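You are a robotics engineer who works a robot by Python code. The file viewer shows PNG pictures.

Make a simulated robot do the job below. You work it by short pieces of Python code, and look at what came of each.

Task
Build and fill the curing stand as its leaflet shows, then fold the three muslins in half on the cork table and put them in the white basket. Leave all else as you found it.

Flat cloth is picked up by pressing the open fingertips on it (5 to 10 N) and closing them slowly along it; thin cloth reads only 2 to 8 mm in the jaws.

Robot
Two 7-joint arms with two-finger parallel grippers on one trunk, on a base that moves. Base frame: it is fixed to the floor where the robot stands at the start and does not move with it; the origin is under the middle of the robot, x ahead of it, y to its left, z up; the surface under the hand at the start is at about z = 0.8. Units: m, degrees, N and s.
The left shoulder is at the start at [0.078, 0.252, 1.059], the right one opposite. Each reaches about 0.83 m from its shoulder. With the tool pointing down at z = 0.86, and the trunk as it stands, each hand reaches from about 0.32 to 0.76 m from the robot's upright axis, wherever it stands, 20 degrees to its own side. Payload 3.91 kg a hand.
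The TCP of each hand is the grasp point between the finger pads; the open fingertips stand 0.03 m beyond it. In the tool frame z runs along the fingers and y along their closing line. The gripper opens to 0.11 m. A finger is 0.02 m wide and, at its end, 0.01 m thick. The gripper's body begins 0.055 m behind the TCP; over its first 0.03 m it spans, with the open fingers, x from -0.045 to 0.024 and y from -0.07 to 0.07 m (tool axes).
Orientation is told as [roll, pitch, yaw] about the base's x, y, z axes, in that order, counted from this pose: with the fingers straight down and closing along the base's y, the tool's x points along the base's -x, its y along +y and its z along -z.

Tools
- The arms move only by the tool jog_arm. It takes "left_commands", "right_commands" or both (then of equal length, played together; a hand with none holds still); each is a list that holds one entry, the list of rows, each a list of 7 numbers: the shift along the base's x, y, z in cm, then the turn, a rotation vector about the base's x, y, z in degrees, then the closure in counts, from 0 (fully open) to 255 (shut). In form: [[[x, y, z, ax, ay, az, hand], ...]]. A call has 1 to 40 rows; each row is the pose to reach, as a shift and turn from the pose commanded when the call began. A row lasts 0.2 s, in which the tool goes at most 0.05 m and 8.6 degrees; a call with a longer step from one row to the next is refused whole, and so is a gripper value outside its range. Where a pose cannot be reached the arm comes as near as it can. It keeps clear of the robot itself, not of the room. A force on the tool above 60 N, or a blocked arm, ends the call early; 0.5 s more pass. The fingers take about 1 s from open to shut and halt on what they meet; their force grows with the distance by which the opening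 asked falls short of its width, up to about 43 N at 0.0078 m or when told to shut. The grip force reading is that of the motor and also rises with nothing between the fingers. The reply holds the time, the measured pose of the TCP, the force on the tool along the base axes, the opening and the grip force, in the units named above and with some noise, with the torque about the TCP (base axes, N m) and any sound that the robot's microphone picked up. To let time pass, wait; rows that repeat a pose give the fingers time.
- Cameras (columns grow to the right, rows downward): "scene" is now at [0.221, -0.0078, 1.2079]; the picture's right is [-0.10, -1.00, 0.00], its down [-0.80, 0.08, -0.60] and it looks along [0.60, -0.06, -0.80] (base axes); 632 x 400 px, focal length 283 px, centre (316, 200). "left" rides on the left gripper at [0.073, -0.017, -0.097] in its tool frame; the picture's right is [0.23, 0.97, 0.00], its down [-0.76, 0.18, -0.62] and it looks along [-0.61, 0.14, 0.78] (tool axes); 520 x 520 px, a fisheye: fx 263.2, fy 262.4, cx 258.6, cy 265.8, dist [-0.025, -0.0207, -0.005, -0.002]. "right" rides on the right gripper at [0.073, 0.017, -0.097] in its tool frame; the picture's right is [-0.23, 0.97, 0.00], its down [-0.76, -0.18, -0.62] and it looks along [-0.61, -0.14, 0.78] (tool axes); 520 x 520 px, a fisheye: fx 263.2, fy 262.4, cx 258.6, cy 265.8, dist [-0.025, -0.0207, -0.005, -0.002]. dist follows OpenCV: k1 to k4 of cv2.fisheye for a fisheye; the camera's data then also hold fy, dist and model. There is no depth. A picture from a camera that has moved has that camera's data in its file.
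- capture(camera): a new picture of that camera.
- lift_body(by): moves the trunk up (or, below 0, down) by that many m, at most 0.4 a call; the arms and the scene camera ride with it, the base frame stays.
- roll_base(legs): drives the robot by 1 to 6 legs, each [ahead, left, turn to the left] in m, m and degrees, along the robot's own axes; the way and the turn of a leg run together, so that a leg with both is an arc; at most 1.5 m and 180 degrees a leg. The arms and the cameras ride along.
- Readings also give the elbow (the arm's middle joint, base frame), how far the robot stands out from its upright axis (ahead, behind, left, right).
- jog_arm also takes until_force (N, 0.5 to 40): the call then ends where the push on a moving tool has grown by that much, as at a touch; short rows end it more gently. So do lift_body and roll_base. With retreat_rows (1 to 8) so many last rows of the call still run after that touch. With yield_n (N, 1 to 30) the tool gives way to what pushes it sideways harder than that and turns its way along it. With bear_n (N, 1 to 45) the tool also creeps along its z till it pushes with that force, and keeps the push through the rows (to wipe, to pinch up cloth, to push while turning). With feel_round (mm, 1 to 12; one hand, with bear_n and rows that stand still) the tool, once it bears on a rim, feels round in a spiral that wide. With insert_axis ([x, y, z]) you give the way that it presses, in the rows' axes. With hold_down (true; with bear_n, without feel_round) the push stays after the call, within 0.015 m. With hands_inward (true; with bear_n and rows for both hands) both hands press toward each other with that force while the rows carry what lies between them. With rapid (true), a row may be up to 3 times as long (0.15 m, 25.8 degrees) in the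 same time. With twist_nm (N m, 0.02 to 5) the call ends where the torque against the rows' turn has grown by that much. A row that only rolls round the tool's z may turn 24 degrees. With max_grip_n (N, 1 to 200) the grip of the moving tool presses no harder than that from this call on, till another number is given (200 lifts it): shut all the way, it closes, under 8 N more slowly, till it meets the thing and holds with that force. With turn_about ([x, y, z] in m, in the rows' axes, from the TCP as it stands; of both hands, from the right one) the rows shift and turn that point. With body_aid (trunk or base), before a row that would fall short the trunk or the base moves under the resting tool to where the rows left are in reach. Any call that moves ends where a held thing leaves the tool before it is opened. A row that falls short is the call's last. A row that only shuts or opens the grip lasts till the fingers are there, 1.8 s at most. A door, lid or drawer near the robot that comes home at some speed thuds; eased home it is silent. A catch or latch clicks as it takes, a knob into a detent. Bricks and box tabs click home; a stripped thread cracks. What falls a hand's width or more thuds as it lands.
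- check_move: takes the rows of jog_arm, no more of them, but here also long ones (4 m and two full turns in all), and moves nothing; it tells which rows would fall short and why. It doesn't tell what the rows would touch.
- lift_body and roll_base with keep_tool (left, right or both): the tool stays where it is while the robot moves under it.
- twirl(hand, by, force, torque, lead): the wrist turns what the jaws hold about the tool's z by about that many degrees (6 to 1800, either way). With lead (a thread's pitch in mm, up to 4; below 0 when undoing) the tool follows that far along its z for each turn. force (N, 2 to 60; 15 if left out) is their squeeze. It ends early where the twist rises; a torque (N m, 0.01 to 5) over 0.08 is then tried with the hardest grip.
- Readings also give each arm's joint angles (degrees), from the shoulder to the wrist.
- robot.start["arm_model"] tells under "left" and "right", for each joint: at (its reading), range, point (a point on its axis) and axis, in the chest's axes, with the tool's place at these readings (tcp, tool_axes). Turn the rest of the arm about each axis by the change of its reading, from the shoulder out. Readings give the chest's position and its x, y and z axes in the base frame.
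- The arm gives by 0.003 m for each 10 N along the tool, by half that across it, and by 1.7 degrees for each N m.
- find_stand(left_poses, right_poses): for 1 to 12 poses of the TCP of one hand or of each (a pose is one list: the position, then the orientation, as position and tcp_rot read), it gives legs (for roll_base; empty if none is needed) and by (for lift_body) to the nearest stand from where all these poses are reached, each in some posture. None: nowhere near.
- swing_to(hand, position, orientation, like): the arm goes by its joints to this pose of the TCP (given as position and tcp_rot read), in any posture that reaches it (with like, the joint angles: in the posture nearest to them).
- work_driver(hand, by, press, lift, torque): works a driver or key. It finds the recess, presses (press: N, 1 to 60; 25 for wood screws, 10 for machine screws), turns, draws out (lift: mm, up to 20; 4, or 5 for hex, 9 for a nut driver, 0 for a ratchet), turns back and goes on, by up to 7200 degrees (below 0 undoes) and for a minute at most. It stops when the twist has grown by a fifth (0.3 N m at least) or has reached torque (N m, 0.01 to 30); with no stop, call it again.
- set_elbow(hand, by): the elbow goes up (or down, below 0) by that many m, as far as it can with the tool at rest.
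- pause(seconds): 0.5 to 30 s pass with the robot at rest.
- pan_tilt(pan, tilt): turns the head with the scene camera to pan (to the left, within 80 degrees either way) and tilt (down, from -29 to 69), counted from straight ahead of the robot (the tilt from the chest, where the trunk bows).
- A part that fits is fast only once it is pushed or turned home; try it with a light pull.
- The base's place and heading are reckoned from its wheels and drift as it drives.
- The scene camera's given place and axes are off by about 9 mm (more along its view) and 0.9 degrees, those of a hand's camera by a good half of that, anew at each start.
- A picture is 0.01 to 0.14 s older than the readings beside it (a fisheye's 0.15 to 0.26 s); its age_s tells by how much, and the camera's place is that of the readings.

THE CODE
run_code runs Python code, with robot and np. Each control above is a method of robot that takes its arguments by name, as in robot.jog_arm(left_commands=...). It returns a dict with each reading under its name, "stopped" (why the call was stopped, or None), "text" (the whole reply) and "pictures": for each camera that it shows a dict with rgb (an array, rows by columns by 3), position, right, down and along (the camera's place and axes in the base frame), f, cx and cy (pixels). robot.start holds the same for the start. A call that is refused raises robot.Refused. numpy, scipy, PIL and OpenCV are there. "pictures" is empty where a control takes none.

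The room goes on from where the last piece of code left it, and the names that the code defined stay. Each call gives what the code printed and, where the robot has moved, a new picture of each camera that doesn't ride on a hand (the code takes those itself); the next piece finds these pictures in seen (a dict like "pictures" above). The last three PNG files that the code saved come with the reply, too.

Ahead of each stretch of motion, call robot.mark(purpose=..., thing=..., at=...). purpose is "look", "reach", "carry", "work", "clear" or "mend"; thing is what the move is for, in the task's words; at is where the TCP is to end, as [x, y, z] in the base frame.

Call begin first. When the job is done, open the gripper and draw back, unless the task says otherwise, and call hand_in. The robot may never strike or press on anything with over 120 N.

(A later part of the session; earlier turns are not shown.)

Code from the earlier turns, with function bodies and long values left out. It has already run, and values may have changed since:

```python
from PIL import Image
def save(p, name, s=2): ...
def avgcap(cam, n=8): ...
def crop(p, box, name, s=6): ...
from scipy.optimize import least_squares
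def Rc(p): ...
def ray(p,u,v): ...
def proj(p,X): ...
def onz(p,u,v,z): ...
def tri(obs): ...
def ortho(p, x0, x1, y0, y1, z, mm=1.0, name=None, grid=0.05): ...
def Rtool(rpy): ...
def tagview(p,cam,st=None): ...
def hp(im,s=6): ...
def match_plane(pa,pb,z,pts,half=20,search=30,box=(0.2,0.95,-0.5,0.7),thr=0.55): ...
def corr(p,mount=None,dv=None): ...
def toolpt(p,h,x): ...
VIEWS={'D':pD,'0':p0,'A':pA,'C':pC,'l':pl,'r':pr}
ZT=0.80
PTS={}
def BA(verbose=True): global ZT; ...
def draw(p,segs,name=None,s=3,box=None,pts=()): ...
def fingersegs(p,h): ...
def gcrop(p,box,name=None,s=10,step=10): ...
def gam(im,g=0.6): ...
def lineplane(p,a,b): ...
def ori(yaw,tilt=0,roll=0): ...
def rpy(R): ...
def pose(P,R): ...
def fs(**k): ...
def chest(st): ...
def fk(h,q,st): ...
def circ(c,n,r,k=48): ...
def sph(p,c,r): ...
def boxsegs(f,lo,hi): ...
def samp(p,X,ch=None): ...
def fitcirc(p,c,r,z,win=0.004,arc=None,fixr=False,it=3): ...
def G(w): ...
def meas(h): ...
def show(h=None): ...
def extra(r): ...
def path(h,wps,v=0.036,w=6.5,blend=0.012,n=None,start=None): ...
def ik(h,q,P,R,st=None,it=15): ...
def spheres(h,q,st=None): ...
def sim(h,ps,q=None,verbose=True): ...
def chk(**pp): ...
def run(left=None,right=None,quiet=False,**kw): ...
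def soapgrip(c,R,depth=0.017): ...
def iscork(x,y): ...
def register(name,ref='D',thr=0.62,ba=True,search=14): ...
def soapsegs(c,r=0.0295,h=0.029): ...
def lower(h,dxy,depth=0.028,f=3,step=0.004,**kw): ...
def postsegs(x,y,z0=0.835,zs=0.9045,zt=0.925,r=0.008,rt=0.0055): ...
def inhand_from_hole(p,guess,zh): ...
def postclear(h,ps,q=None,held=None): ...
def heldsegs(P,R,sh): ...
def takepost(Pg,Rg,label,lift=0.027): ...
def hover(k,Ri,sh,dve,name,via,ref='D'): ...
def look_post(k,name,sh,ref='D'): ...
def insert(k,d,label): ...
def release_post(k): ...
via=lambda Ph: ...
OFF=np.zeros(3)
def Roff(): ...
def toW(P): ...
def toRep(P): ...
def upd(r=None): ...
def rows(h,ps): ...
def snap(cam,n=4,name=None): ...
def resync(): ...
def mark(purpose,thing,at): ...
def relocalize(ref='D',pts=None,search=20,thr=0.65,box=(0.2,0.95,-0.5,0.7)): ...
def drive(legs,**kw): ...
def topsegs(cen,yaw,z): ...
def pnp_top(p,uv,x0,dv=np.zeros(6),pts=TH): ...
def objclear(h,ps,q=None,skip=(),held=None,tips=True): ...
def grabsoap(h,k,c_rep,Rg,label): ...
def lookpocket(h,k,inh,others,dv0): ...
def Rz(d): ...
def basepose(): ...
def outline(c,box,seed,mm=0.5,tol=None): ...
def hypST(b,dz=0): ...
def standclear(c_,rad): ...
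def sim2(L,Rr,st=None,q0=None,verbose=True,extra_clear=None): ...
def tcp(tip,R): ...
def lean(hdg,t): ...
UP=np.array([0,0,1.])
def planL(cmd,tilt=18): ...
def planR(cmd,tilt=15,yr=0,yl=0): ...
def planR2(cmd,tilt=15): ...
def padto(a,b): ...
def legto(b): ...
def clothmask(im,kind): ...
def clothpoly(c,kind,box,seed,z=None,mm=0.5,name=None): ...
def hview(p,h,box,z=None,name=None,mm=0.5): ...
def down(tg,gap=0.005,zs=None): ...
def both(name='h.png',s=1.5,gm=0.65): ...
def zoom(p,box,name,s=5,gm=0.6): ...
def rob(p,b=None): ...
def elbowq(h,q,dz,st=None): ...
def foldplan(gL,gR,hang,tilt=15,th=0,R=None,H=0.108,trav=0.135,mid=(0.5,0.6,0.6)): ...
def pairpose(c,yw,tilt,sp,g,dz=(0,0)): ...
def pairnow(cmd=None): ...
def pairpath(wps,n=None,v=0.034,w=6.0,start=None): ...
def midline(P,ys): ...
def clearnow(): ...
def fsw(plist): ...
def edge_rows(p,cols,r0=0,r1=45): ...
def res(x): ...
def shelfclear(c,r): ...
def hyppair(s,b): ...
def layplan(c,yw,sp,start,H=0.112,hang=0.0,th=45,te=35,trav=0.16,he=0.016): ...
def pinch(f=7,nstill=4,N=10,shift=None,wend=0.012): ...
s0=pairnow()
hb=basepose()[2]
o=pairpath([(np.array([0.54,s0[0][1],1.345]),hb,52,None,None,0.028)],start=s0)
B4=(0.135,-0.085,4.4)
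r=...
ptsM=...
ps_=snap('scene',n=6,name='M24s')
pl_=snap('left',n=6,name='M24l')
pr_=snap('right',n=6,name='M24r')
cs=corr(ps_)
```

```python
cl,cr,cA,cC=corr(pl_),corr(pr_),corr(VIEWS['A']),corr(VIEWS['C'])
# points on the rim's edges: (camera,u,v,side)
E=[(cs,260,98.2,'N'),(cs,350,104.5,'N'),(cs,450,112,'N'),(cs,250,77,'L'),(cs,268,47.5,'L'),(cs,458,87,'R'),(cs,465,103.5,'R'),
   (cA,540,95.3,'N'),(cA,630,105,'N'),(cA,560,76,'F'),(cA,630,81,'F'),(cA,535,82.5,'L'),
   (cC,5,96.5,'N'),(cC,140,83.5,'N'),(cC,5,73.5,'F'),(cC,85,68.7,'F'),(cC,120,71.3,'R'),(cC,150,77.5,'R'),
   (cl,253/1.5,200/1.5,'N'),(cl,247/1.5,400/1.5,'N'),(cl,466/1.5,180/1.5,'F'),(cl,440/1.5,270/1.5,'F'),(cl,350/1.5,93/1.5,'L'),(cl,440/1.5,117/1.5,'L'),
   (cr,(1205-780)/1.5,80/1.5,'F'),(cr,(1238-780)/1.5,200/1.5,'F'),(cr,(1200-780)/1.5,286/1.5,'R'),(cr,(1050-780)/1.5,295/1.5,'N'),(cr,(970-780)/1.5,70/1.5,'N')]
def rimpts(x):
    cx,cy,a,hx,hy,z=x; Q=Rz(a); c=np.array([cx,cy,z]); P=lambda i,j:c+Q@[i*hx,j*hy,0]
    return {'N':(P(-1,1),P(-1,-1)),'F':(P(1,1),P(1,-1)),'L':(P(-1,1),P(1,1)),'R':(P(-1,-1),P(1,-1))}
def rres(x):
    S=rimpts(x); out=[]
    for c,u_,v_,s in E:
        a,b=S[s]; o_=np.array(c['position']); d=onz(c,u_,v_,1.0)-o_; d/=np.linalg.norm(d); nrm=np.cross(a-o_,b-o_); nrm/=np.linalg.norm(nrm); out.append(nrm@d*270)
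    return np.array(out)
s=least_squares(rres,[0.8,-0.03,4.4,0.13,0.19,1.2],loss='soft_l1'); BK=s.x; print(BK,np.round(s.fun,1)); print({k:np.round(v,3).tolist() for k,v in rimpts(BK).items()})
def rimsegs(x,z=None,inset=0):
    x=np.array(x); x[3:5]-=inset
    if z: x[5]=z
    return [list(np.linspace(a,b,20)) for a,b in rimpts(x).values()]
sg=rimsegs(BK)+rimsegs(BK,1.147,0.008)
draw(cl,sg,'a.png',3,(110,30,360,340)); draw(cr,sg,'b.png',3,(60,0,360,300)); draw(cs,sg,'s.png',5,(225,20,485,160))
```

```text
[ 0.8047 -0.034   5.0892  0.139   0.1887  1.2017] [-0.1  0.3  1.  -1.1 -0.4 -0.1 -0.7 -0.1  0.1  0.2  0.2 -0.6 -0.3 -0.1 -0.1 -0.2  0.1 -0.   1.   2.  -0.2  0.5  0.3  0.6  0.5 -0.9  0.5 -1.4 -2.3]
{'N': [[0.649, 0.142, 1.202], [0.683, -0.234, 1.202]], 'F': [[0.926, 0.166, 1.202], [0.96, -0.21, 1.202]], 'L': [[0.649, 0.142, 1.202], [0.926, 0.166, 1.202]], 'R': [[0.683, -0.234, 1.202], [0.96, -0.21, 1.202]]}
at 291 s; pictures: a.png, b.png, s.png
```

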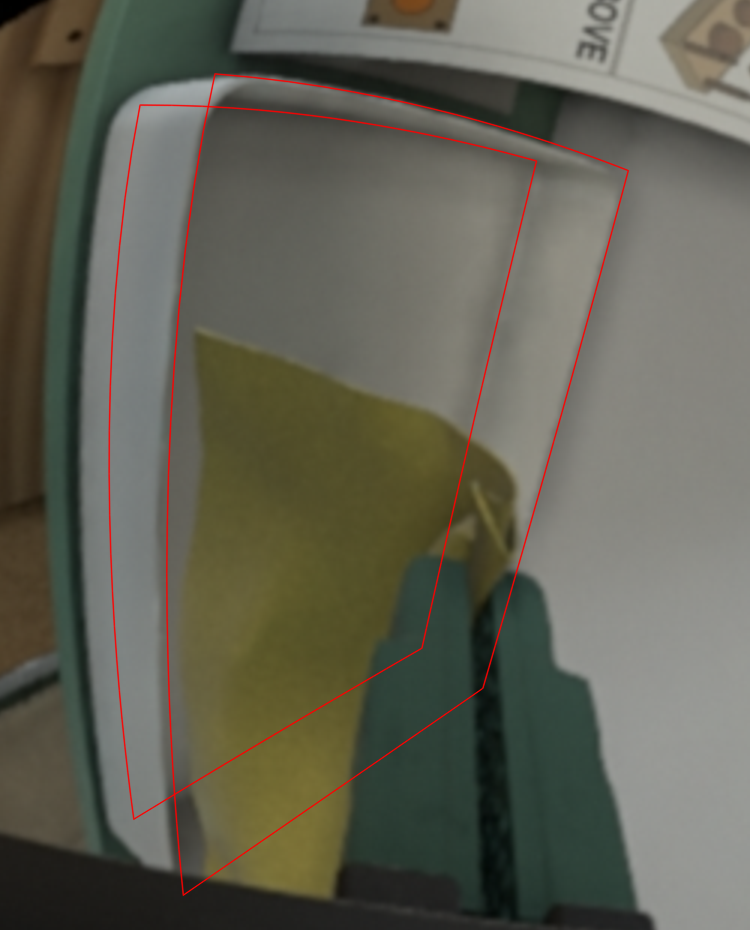

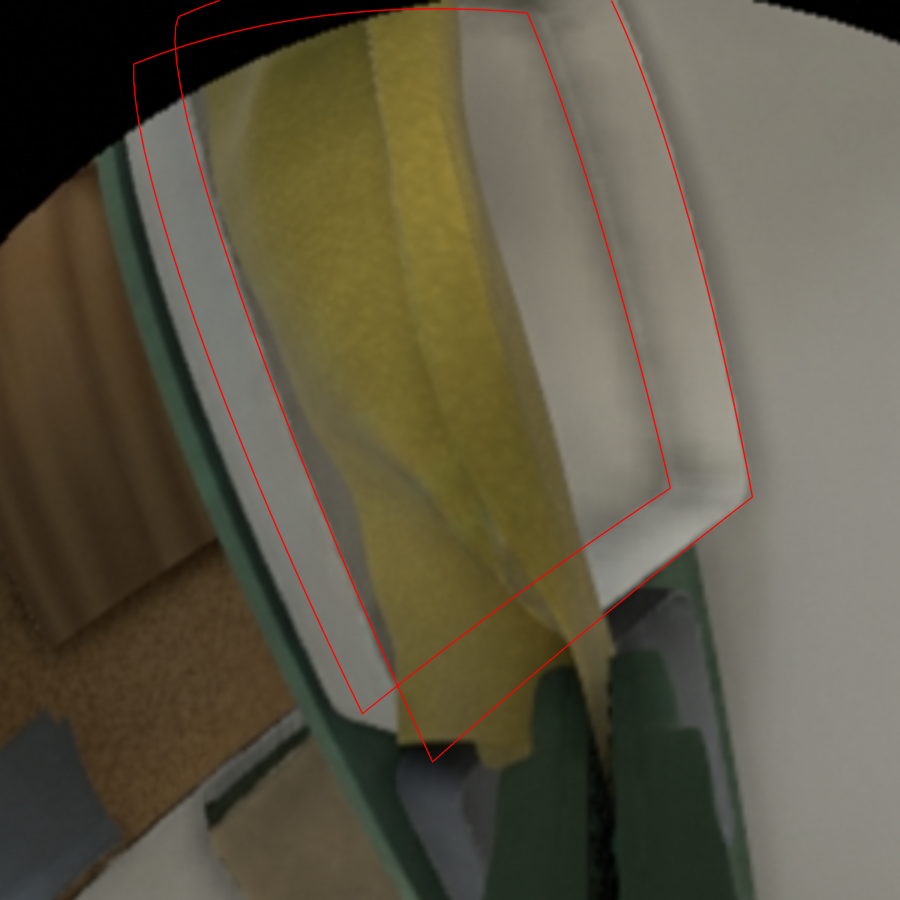

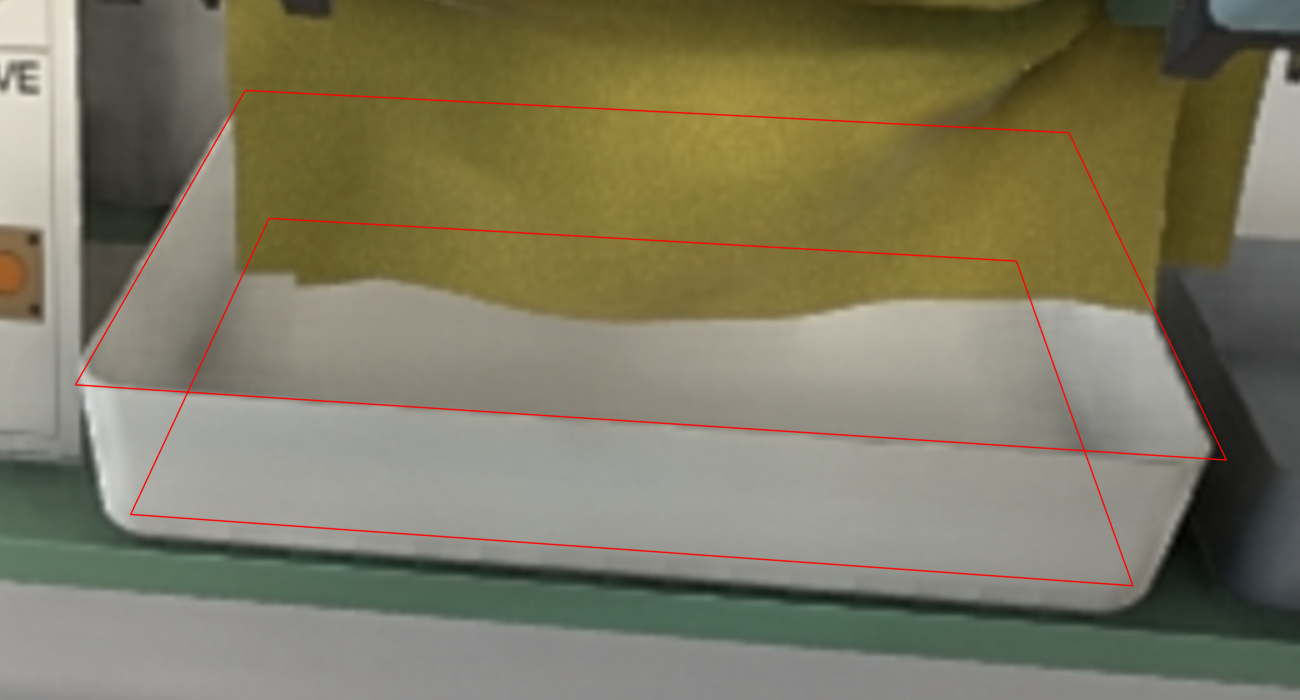

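```python
LB,_=tri([(cs,241,112),(cl,281/1.5,70/1.5),(cA,497.5,127)]); print('leaflet bottom right',LB,_)
# top corner: on the same vertical plane along the shelf's depth
o_=np.array(cl['position']); d=onz(cl,662/1.5,175/1.5,1.0)-o_; vb=Rz(4.4)@np.array([0,1.,0]); t=((LB-o_)@vb)/(d@vb); LT=o_+t*d; print('top right',LT,'proj in scene',proj(cs,LT),proj(cA,LT))
print('cloth corner',tri([(cs,272.2,75),(cl,262/1.5,210/1.5)]),'right',tri([(cs,456,82),(cr,(1069-780)/1.5,372/1.5)]),pairnow()[0])
zoom(pl_,(110,0,470,200),'a.png',3,1.0)
bkc=np.array([BK[0],BK[1],0]); bf=Rz(BK[2])@np.array([1.,0,0]); bl=Rz(BK[2])@np.array([0,1.,0]); ZF=1.144
def BP(a,b,z): return bkc+bf*a+bl*b+UP*z
def segd(c,a,b):
    t=np.clip((c-a)@(b-a)/((b-a)@(b-a)),0,1); return np.linalg.norm(c-a-t*(b-a))
def leafclear(c,rad):
    e=LT-LB; L=np.linalg.norm(e); e=e/L; w=c-LB; p_=LB+e*np.clip(w@e,0,L)+vb*np.clip(w@vb,0,0.45); return np.linalg.norm(c-p_)-rad
def bodyrim(ps,hy=0.058):
    worst=(9,)
    for i,(p_,r_,g_) in enumerate(ps):
        w=0.055*(1-g_/255); pts=[(x,s*hy,z) for x in(-0.045,0,0.024) for s in(-1,1) for z in np.arange(-0.055,-0.125,-0.01)]+[(x,s*(w+0.016),z) for x in(-.01,.01) for s in(-1,1) for z in np.arange(0.03,-0.056,-0.01)]
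        for v_ in pts:
            c=p_+r_@np.array(v_); a,b=(c-bkc)@bf,(c-bkc)@bl; dw=min(abs(abs(a)-BK[3]),abs(abs(b)-BK[4]))-0.003; d=np.hypot(max(dw,0),max(c[2]-BK[5],0))
            if d<worst[0]: worst=(round(float(d),3),i,np.round(v_,3).tolist())
    return worst
def basketplan(s0,off=-0.03,far=0.112,end=-0.005,zf=ZF,hang=0.09,he=0.018,tf=60,te=30):
    yw=BK[2]
    go=pairpath([(BP(-0.07,off,1.335),yw,56,None,None,0.032),(BP(far-0.02,off,zf+hang+0.05),None,tf,None,None,0.028),(BP(far,off,zf+hang+0.018),None,tf,None,None,0.016)],start=s0); e=pairpath.end
    dn=pairpath([(BP(far-0.055,off,zf+hang-0.018),None,tf-14,None,None,0.018),(BP(end,off,zf+he),None,te,None,None,0.015)],start=e,w=4); e=pairpath.end
    rel=[pairpose(e[0]-bf*0.014*k/3+UP*0.010*k/3,e[1],e[2],e[3],G(0.008+0.040*k/3),dz=e[5]) for k in(1,2,3)]
    return go,dn,{h:[p_[h] for p_ in rel] for h in go}
resync(); s0=pairnow(); s0=(*s0[:5],(0,0))
go,dn,rel=basketplan(s0)
def shelf2(c,r):  # shelf board only
    d=c[0]-(0.657-0.0764*c[1]); return np.hypot(max(-d,0),max(1.1215-c[2],c[2]-1.141,0))-r
shelf1=shelfclear; shelfclear=shelf2
q=sim2(go['left'],go['right'],extra_clear=leafclear); q=sim2(dn['left']+rel['left'],dn['right']+rel['right'],q0=q,extra_clear=leafclear)
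for h in go: print(h,bodyrim(go[h]),bodyrim(dn[h]+rel[h]),bodyrim(dn[h]+rel[h],0.07))
chk(left=go['left']+dn['left']+rel['left'],right=go['right']+dn['right']+rel['right'])
```

```text
leaflet bottom right [0.6902 0.1653 1.1474] [1.3, 1.8, 0.5]
top right [0.8268 0.1758 1.4063] proj in scene [236.8705 -82.2586] [586.0748 -87.4983]
cloth corner (array([0.6191, 0.0691, 1.2598]), [0.8, 0.8]) right (array([ 0.6333, -0.1812,  1.2681]), [0.7, 0.7]) [ 0.627  -0.0589  1.347 ]
14 rows err 0.0 {'shelf': (0.088, 'right', 'body', 13), 'stand': (0.288, 'left', 'elbow', 13), 'self': (0.048, 'body', 'cam', 0), 'x': (0.035, 'left', 'cam', 12)} limits {'left': (15, 'q6', 0), 'right': (15, 'q6', 0)} 
   qL [107.   3. -82.  40.  47. -56. -41.] qR [ 106.    8.  -79.   43. -131.   54.  -48.] elbows [0.46 0.17 1.3 ] [ 0.48 -0.33  1.29]
14 rows err 0.0002 {'shelf': (0.014, 'right', 'finger', 13), 'stand': (0.276, 'left', 'elbow', 10), 'self': (0.048, 'body', 'cam', 0), 'x': (0.036, 'left', 'cam', 0)} limits {'left': (26, 'q2', 0), 'right': (31, 'q6', 13)} 
   qL [105.  12. -78.  64.  65. -86. -38.] qR [ 104.   17.  -76.   66. -114.   84.  -45.] elbows [0.45 0.23 1.29] [ 0.48 -0.39  1.28]
left (0.049, 13, [0.01, -0.016, 0.03]) (0.029, 13, [0.024, -0.058, -0.055]) (0.017, 13, [0.024, -0.07, -0.055])
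right (0.045, 13, [-0.045, -0.058, -0.055]) (0.014, 10, [-0.045, -0.058, -0.055]) (0.013, 9, [-0.045, -0.07, -0.055])
check: every row is in reach
at 291 s; pictures: scene, a.png
```

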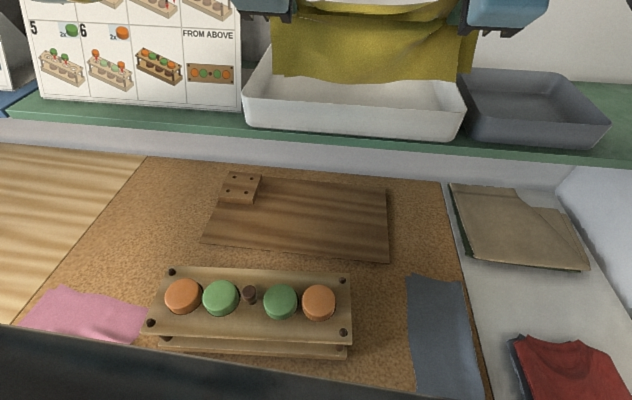

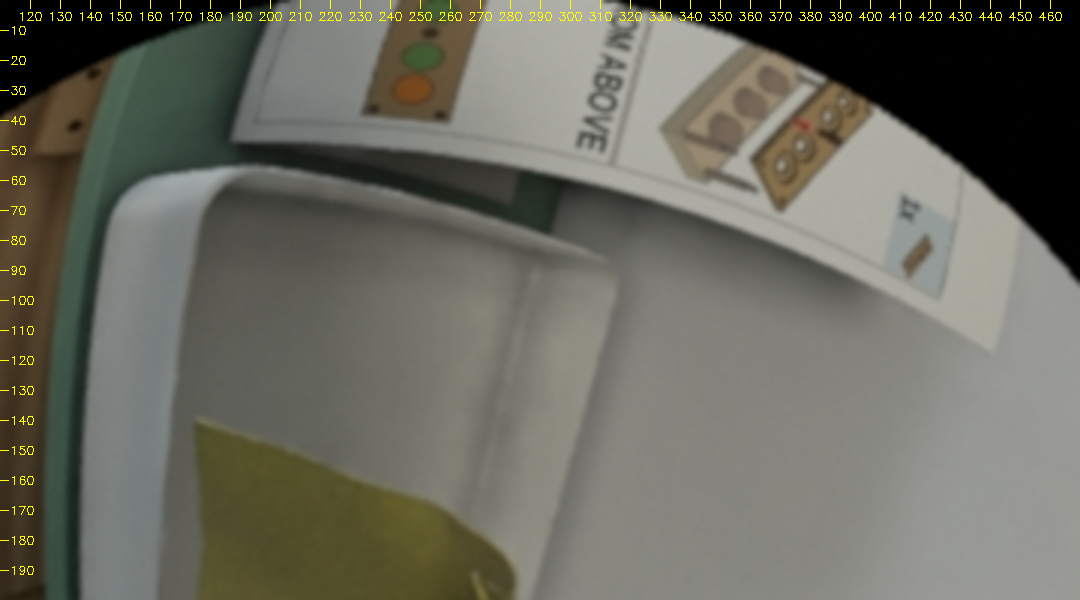

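```python
go,dn,rel=basketplan(s0,off=-0.022)
q=sim2(go['left'],go['right'],extra_clear=leafclear); q=sim2(dn['left']+rel['left'],dn['right']+rel['right'],q0=q,extra_clear=leafclear)
for h in go: print(h,bodyrim(go[h]),bodyrim(dn[h]+rel[h]))
mark('carry','yellow muslin',dn['left'][-1][0])
r=run(**go)
pl_=snap('left',n=4,name='M25l'); pr_=snap('right',n=4,name='M25r'); ps_=snap('scene',n=4,name='M25s')
def bothd(name='h.png'):
    draw(corr(pl_),sg,'_l.png',1,(0,0,520,520)); draw(corr(pr_),sg,'_r.png',1,(0,0,520,520))
    a=np.hstack([np.array(Image.open(n_).convert('RGB')) for n_ in('_l.png','_r.png')]); import os; os.remove('_l.png'); os.remove('_r.png')
    Image.fromarray(a).resize((1560,780),Image.LANCZOS).save(name)
bothd()
```

```text
14 rows err 0.0 {'shelf': (0.088, 'right', 'body', 13), 'stand': (0.289, 'left', 'elbow', 13), 'self': (0.048, 'body', 'cam', 0), 'x': (0.027, 'left', 'cam', 13)} limits {'left': (15, 'q6', 0), 'right': (15, 'q6', 0)} 
   qL [107.   4. -82.  42.  47. -57. -41.] qR [ 106.    6.  -79.   42. -131.   54.  -48.] elbows [0.46 0.18 1.3 ] [ 0.48 -0.32  1.3 ]
14 rows err 0.0002 {'shelf': (0.014, 'right', 'finger', 13), 'stand': (0.276, 'left', 'elbow', 10), 'self': (0.048, 'body', 'cam', 0), 'x': (0.028, 'left', 'cam', 0)} limits {'left': (28, 'q2', 0), 'right': (30, 'q2', 0)} 
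   qL [105.  13. -78.  65.  65. -86. -38.] qR [ 104.   16.  -76.   66. -114.   84.  -44.] elbows [0.45 0.23 1.29] [ 0.48 -0.38  1.28]
left (0.049, 13, [0.01, -0.016, 0.03]) (0.029, 13, [0.024, -0.058, -0.055])
right (0.048, 13, [-0.045, -0.058, -0.055]) (0.022, 10, [-0.045, -0.058, -0.055])
  >> left joints allow a turn about the tool's z of : [140.0, -240.0]
  >> right joints allow a turn about the tool's z of : [230.0, -130.0]
left P [0.8837 0.0493 1.2663] rpy [59.9, 0.0, -84.62] F [3.3, 1.3, -0.2] M [-0.12, 0.22, -0.16] w 0.0022 gf 18.4 
   q [106.2, 3.6, -79.7, 40.8, 45.4, -56.9, -42.1] elbow [0.455 0.178 1.298]
right P [ 0.9008 -0.1442  1.267 ] rpy [59.8, -0.1, -84.82] F [-0.1, -0.3, 0.2] M [0.03, 0.07, 0.07] w 0.0026 gf 18.1 
   q [105.9, 6.0, -78.7, 41.1, -130.8, 53.7, -48.4] elbow [ 0.483 -0.322  1.297]
t 294.4 stopped None chest [ 0.1188 -0.0847  1.2557] base [0.1322, -0.0861, 3.7]
at 294 s; pictures: scene, h.png
```

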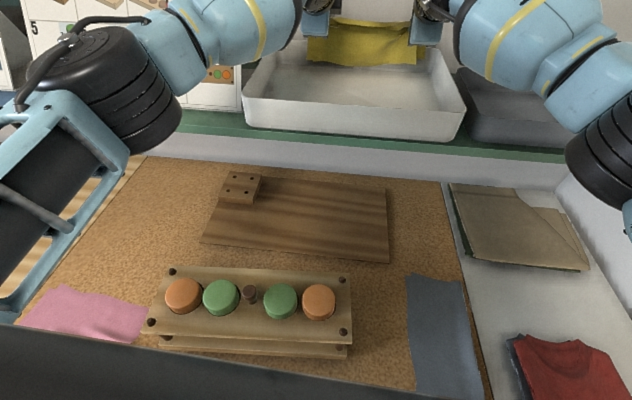

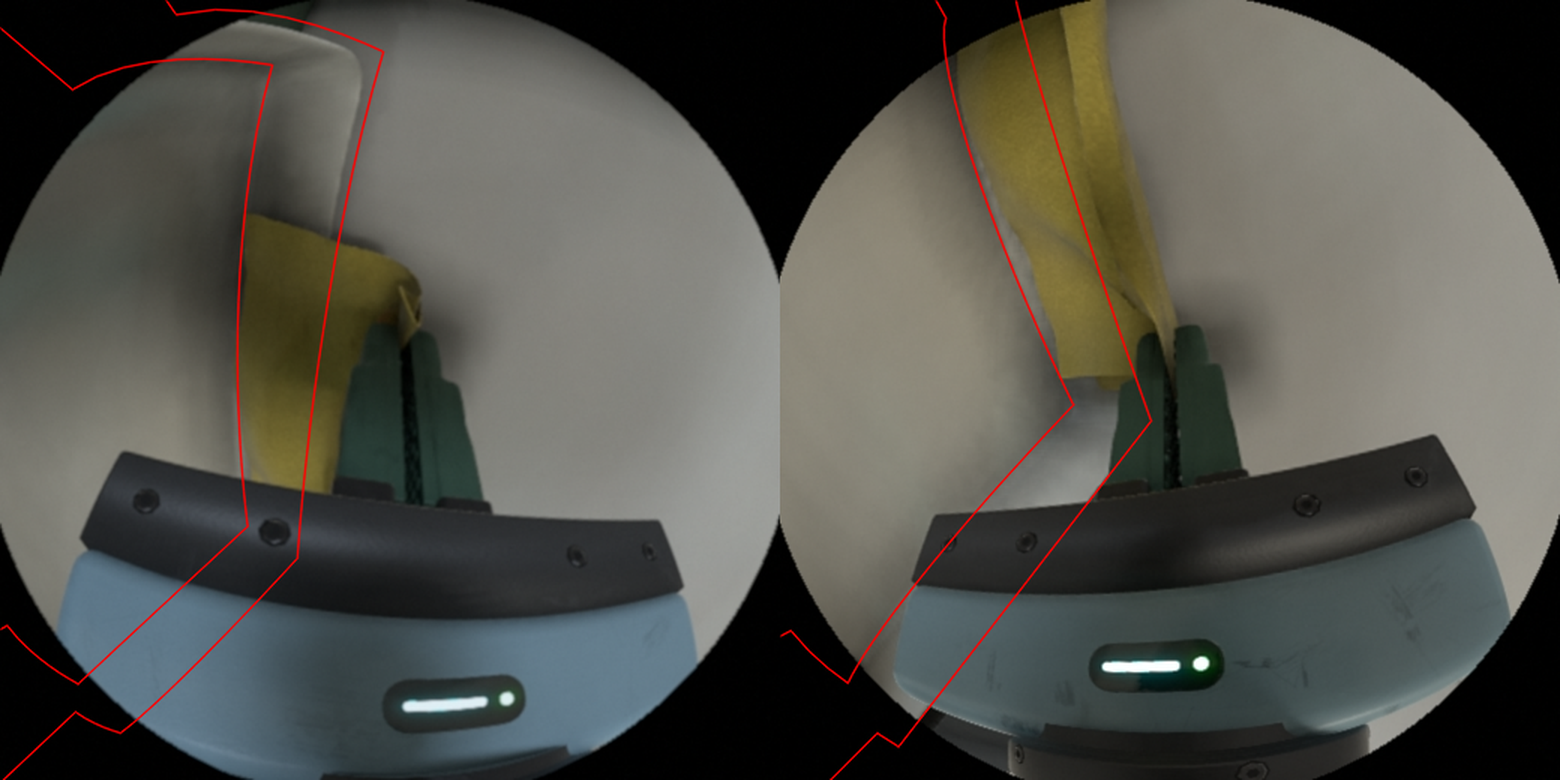

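```python
r=run(**dn)
pl_=snap('left',n=4,name='M26l'); pr_=snap('right',n=4,name='M26r'); ps_=snap('scene',n=4,name='M26s'); bothd()
box=(0.70,0.96,-0.24,0.12)
Image.fromarray(np.hstack([hview(pl_,'left',box,ZF+0.004,mm=0.5),hview(pr_,'right',box,ZF+0.004,mm=0.5)])).save('b.png')
```

```text
>> left joints allow a turn about the tool's z of : [130.0, -250.0]
  >> right joints allow a turn about the tool's z of : [240.0, -120.0]
left P [0.7779 0.0402 1.1877] rpy [30.2, -0.2, -84.82] F [1.4, 0.1, -0.3] M [-0.07, 0.12, -0.04] w 0.0022 gf 17.9 
   q [103.5, 11.6, -77.3, 60.6, 63.8, -83.9, -40.6] elbow [0.453 0.225 1.281]
right P [ 0.7948 -0.1548  1.1881] rpy [30.3, 0.0, -84.72] F [-0.1, 0.3, 1.4] M [0.06, -0.06, 0.02] w 0.0026 gf 18.1 
   q [103.4, 14.8, -77.1, 61.5, -114.4, 81.9, -46.4] elbow [ 0.485 -0.373  1.28 ]
t 297.1 stopped None chest [ 0.1196 -0.085   1.2549] base [0.1322, -0.0861, 3.7]
at 297 s; pictures: scene, h.png, b.png
```

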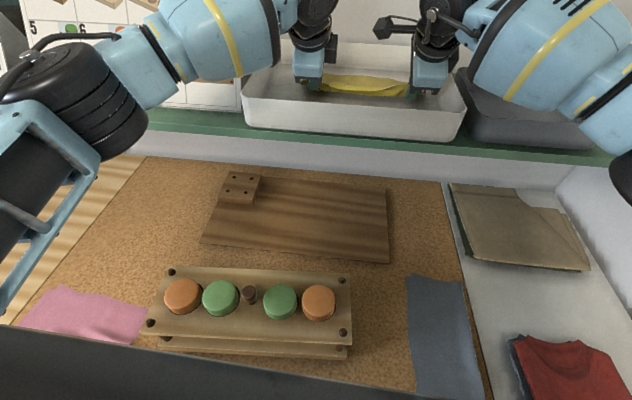

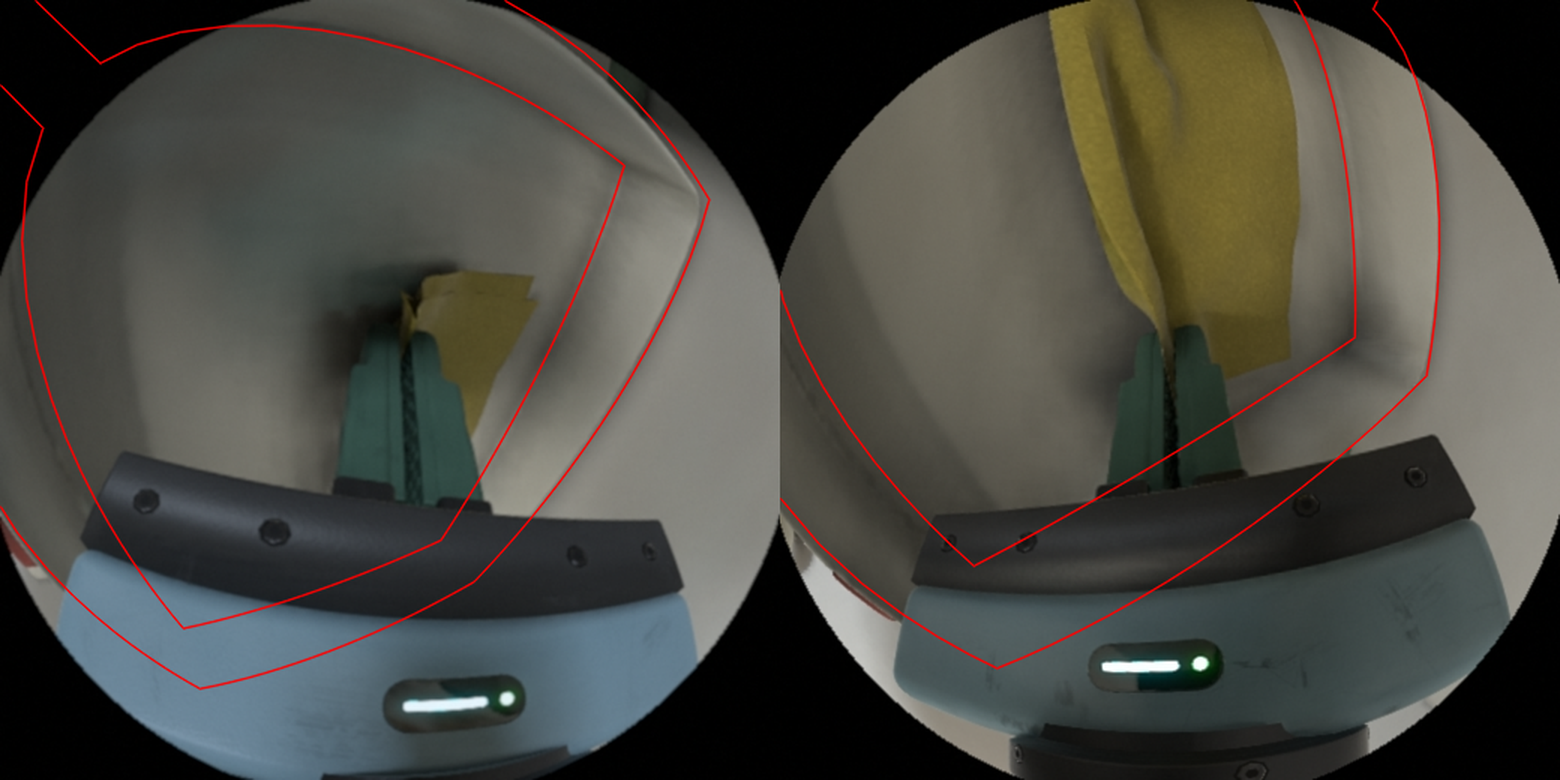

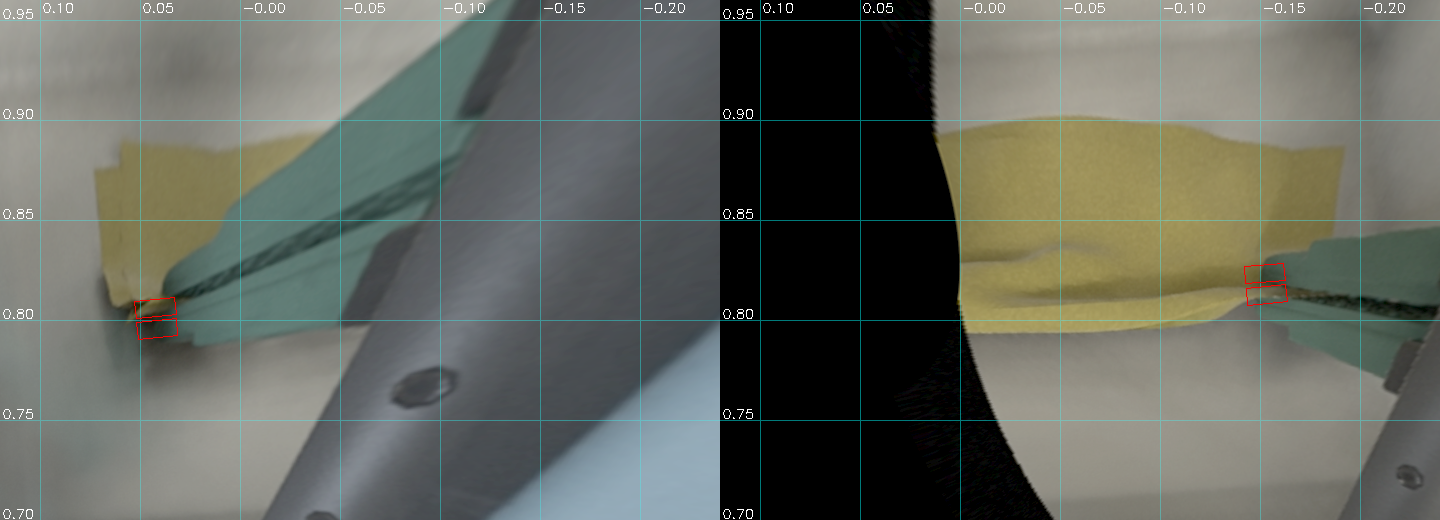

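```python
e=pairnow()
relp=[pairpose(e[0]-bf*0.016*k/3+UP*0.015*k/3,e[1],e[2],e[3],G(0.010+0.040*k/3)) for k in(1,2,3)]
rel={h:[p_[h] for p_ in relp] for h in('left','right')}
for h in rel: print(h,bodyrim(rel[h]))
mark('clear','yellow muslin',rel['left'][-1][0])
r=run(**rel)
pl_=snap('left',n=4,name='M27l'); pr_=snap('right',n=4,name='M27r'); ps_=snap('scene',n=4,name='M27s'); both(gm=0.8)
Image.fromarray(np.hstack([hview(pl_,'left',box,ZF+0.008,mm=0.5),hview(pr_,'right',box,ZF+0.008,mm=0.5)])).save('b.png')
```

```text
left (0.03, 2, [0.024, -0.058, -0.055])
right (0.024, 0, [-0.045, -0.058, -0.055])
  >> left joints allow a turn about the tool's z of : [130.0, -250.0]
  >> right joints allow a turn about the tool's z of : [240.0, -130.0]
left P [0.7617 0.0383 1.203 ] rpy [30.2, -0.2, -84.82] F [1.2, 0.4, -0.2] M [-0.06, 0.12, -0.03] w 0.0496 gf 0.2 
   q [104.5, 13.4, -76.6, 65.5, 64.3, -86.8, -38.2] elbow [0.45  0.235 1.287]
right P [ 0.7794 -0.1562  1.2033] rpy [30.3, -0.0, -84.62] F [-0.2, -0.4, -0.3] M [0.06, -0.02, 0.04] w 0.0503 gf 0.1 
   q [104.5, 16.7, -76.6, 66.3, -113.7, 84.4, -44.2] elbow [ 0.483 -0.384  1.286]
t 298.1 stopped None chest [ 0.1195 -0.0849  1.2549] base [0.1322, -0.0861, 3.7]
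at 298 s; pictures: scene, h.png, b.png
```

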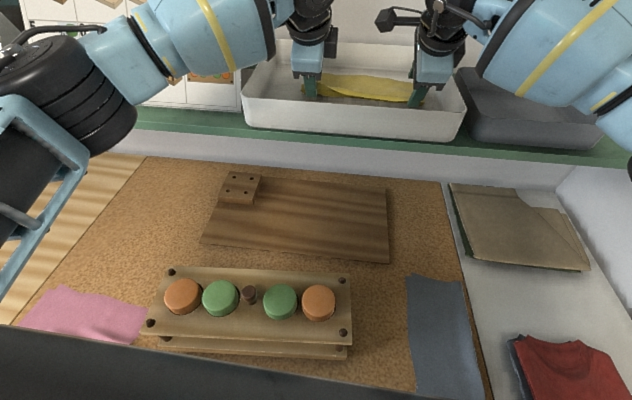

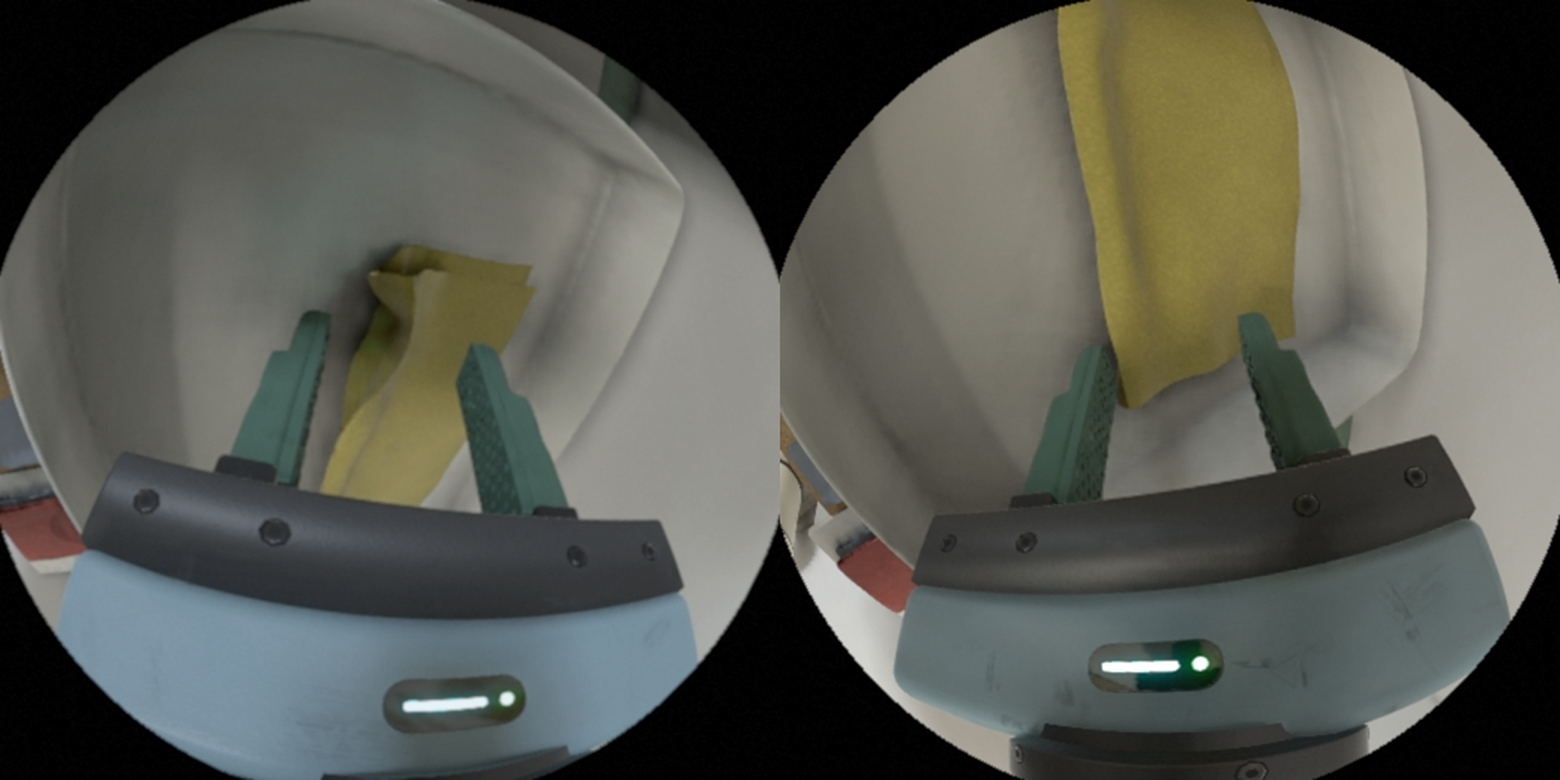

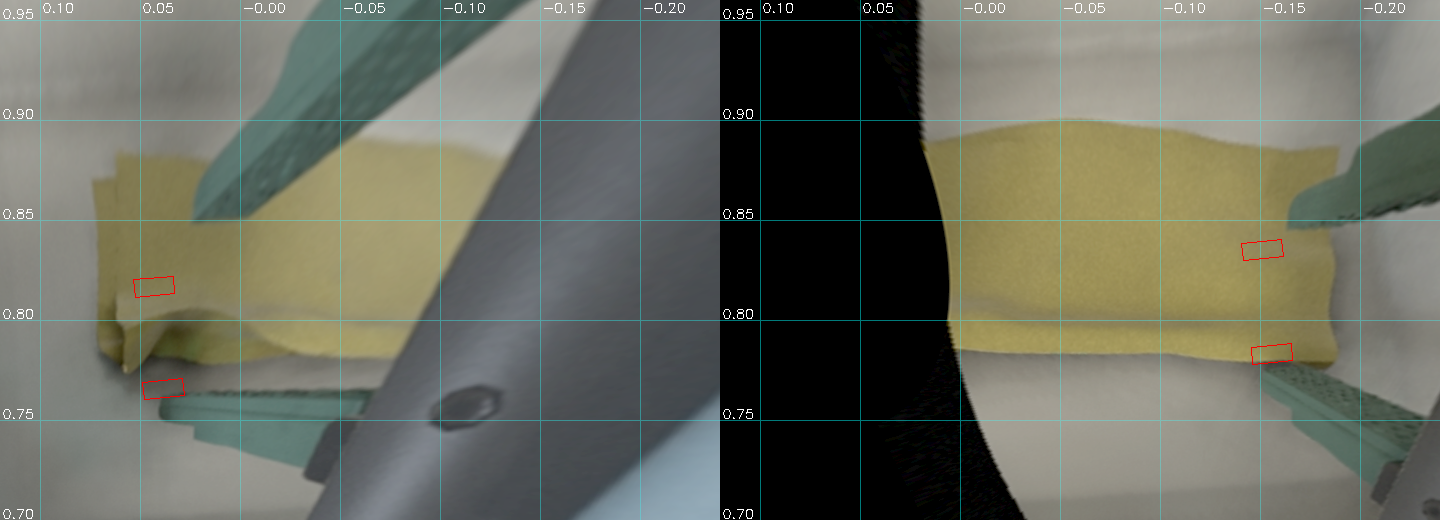

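```python
def basketclear(c,r):
    a,b=(c-bkc)@bf,(c-bkc)@bl; dx=max(abs(a)-BK[3],0); dy=max(abs(b)-BK[4],0)
    if dx==0 and dy==0: dw=min(BK[3]-abs(a),BK[4]-abs(b)); return min(np.hypot(dw,max(c[2]-BK[5],0)),c[2]-ZF)-r
    return np.sqrt(dx**2+dy**2+max(c[2]-BK[5],1.14-c[2],0)**2)-r
xclear=lambda c,r:min(leafclear(c,r),basketclear(c,r))
s0=pairnow(); b0=basepose(); hb=b0[2]
def outpath(s0,goal,tilt=3,g=G(0.05),yw=None):
    c0=s0[0]
    return pairpath([(c0+UP*0.045-bf*0.012,None,None,None,None,0.022),(np.array([*(c0-bf*0.08)[:2],1.27]),None,26,None,None,0.03),(np.array([0.575,c0[1]-0.015,1.245]),None,18,None,None),(goal,hb if yw is None else yw,tilt,0.194,g)],start=s0)
goal=rob([0.325,0,1.03]); ou=outpath(s0,goal); e=pairpath.end
q=sim2(ou['left'],ou['right'],extra_clear=xclear); print([bodyrim(ou[h]) for h in ou]); chk(**ou)
cPk=np.array([0.292,0.464,ZT+0.004])
for b in[(0.0,0.452,1.5),(-0.02,0.452,1.5)]:
    st,cmd,back=hypST(b); d1=pairpath([(cPk+UP*0.03,1,3,0.194,None),(cPk,None,None,None,None,0.012)],start=hyppair(e,b)); e2=pairpath.end
    u1=pairpath([(cPk+UP*0.10+[0.02,0,0],None,12,None,255),(rob([0.40,0,1.15],b),None,30,None,None),(rob([0.495,0,1.345],b),b[2],52,None,None)],start=e2)
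    print(b); q2=sim2(d1['left'],d1['right'],st,q); q3=sim2(u1['left'],u1['right'],st,q2)
    chk(left=ou['left'][::2]+back(d1['left'])+back(u1['left'][::2]),right=ou['right'][::2]+back(d1['right'])+back(u1['right'][::2]))
```

```text
18 rows err 0.0001 {'shelf': (0.026, 'left', 'finger', 0), 'stand': (0.081, 'left', 'finger', 17), 'self': (0.048, 'body', 'cam', 17), 'x': (0.022, 'right', 'body', 0)} limits {'left': (3, 'q6', 9), 'right': (6, 'q6', 9)} 
   qL [  86.   31.  -76.  126.   81. -102.    2.] qR [ 88.  32. -78. 126. -98. 100.   3.] elbows [0.41 0.33 1.19] [ 0.46 -0.47  1.2 ]
[(0.035, 0, [0.024, -0.058, -0.055]), (0.035, 0, [0.024, -0.058, -0.055])]
check: every row is in reach
(0.0, 0.452, 1.5)
10 rows err 0.0002 {'shelf': (0.215, 'left', 'body', 0), 'stand': (0.06, 'right', 'body', 8), 'self': (0.048, 'body', 'cam', 9), 'x': (9,)} limits {'left': (14, 'q6', 0), 'right': (16, 'q6', 0)} 
   qL [ 65.  32. -95. 117.  50. -83.  -2.] qR [  67.   30.  -98.  117. -129.   82.    2.] elbows [0.24 0.86 1.08] [0.27 0.06 1.09]
19 rows err 0.0001 {'shelf': (0.194, 'left', 'finger', 13), 'stand': (0.061, 'right', 'body', 0), 'self': (0.048, 'body', 'cam', 18), 'x': (9,)} limits {'left': (7, 'q6', 13), 'right': (8, 'q6', 12)} 
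   qL [ 116.   26.  -66.  109.   61. -105.  -18.] qR [ 117.   27.  -68.  110. -118.  104.  -17.] elbows [0.29 0.84 1.35] [0.31 0.08 1.36]
check: every row is in reach
(-0.02, 0.452, 1.5)
10 rows err 0.0002 {'shelf': (0.233, 'left', 'body', 0), 'stand': (0.06, 'right', 'body', 8), 'self': (0.048, 'body', 'cam', 9), 'x': (9,)} limits {'left': (14, 'q6', 0), 'right': (16, 'q6', 0)} 
   qL [ 66.  31. -94. 114.  52. -82.  -5.] qR [  68.   30.  -96.  113. -128.   81.   -1.] elbows [0.22 0.86 1.08] [0.25 0.07 1.09]
18 rows err 0.0001 {'shelf': (0.212, 'left', 'finger', 12), 'stand': (0.062, 'right', 'body', 0), 'self': (0.048, 'body', 'cam', 17), 'x': (9,)} limits {'left': (7, 'q6', 12), 'right': (8, 'q6', 11)} 
   qL [ 116.   26.  -66.  109.   61. -105.  -18.] qR [ 117.   27.  -68.  110. -118.  104.  -17.] elbows [0.27 0.84 1.35] [0.29 0.08 1.36]
check: every row is in reach
at 298 s; pictures: scene
```

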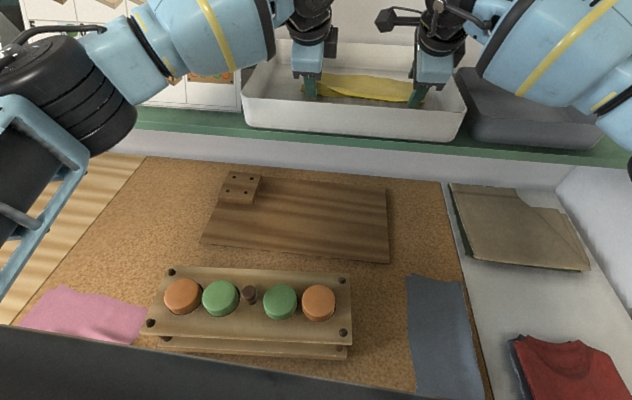

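```python
c0=s0[0]
o=pairpath([(c0+UP*0.04-bf*0.012,None,None,None,None,0.022),(np.array([*(c0-bf*0.075)[:2],1.275]),None,38,None,None,0.03)],start=s0)
sim2(o['left'],o['right'],extra_clear=xclear); print([bodyrim(o[h]) for h in o])
mark('clear','yellow muslin',o['left'][-1][0])
r=run(**o,quiet=True)
pl_=snap('left',n=4,name='M28l'); pr_=snap('right',n=4,name='M28r'); ps_=snap('scene',n=4,name='M28s'); both(gm=0.8)
box=(0.70,0.96,-0.24,0.12)
Image.fromarray(np.hstack([hview(pl_,'left',box,ZF+0.008,mm=0.5),hview(pr_,'right',box,ZF+0.008,mm=0.5)])).save('b.png'); zoom(ps_,(280,50,450,130),'s.png',7,1.0)
```

```text
7 rows err 0.0001 {'shelf': (0.025, 'left', 'finger', 0), 'stand': (0.284, 'left', 'elbow', 0), 'self': (0.048, 'body', 'cam', 0), 'x': (0.021, 'left', 'body', 0)} limits {'left': (18, 'q6', 6), 'right': (21, 'q6', 6)} 
   qL [112.  20. -73.  87.  65. -97. -26.] qR [ 112.   25.  -73.   88. -113.   94.  -32.] elbows [0.43 0.27 1.33] [ 0.46 -0.43  1.33]
[(0.034, 0, [0.024, -0.058, -0.055]), (0.034, 0, [0.024, -0.058, -0.055])]
  >> left joints allow a turn about the tool's z of : [150.0, -210.0]
  >> right joints allow a turn about the tool's z of : [220.0, -140.0]
at 300 s; pictures: scene, h.png, b.png, s.png
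```

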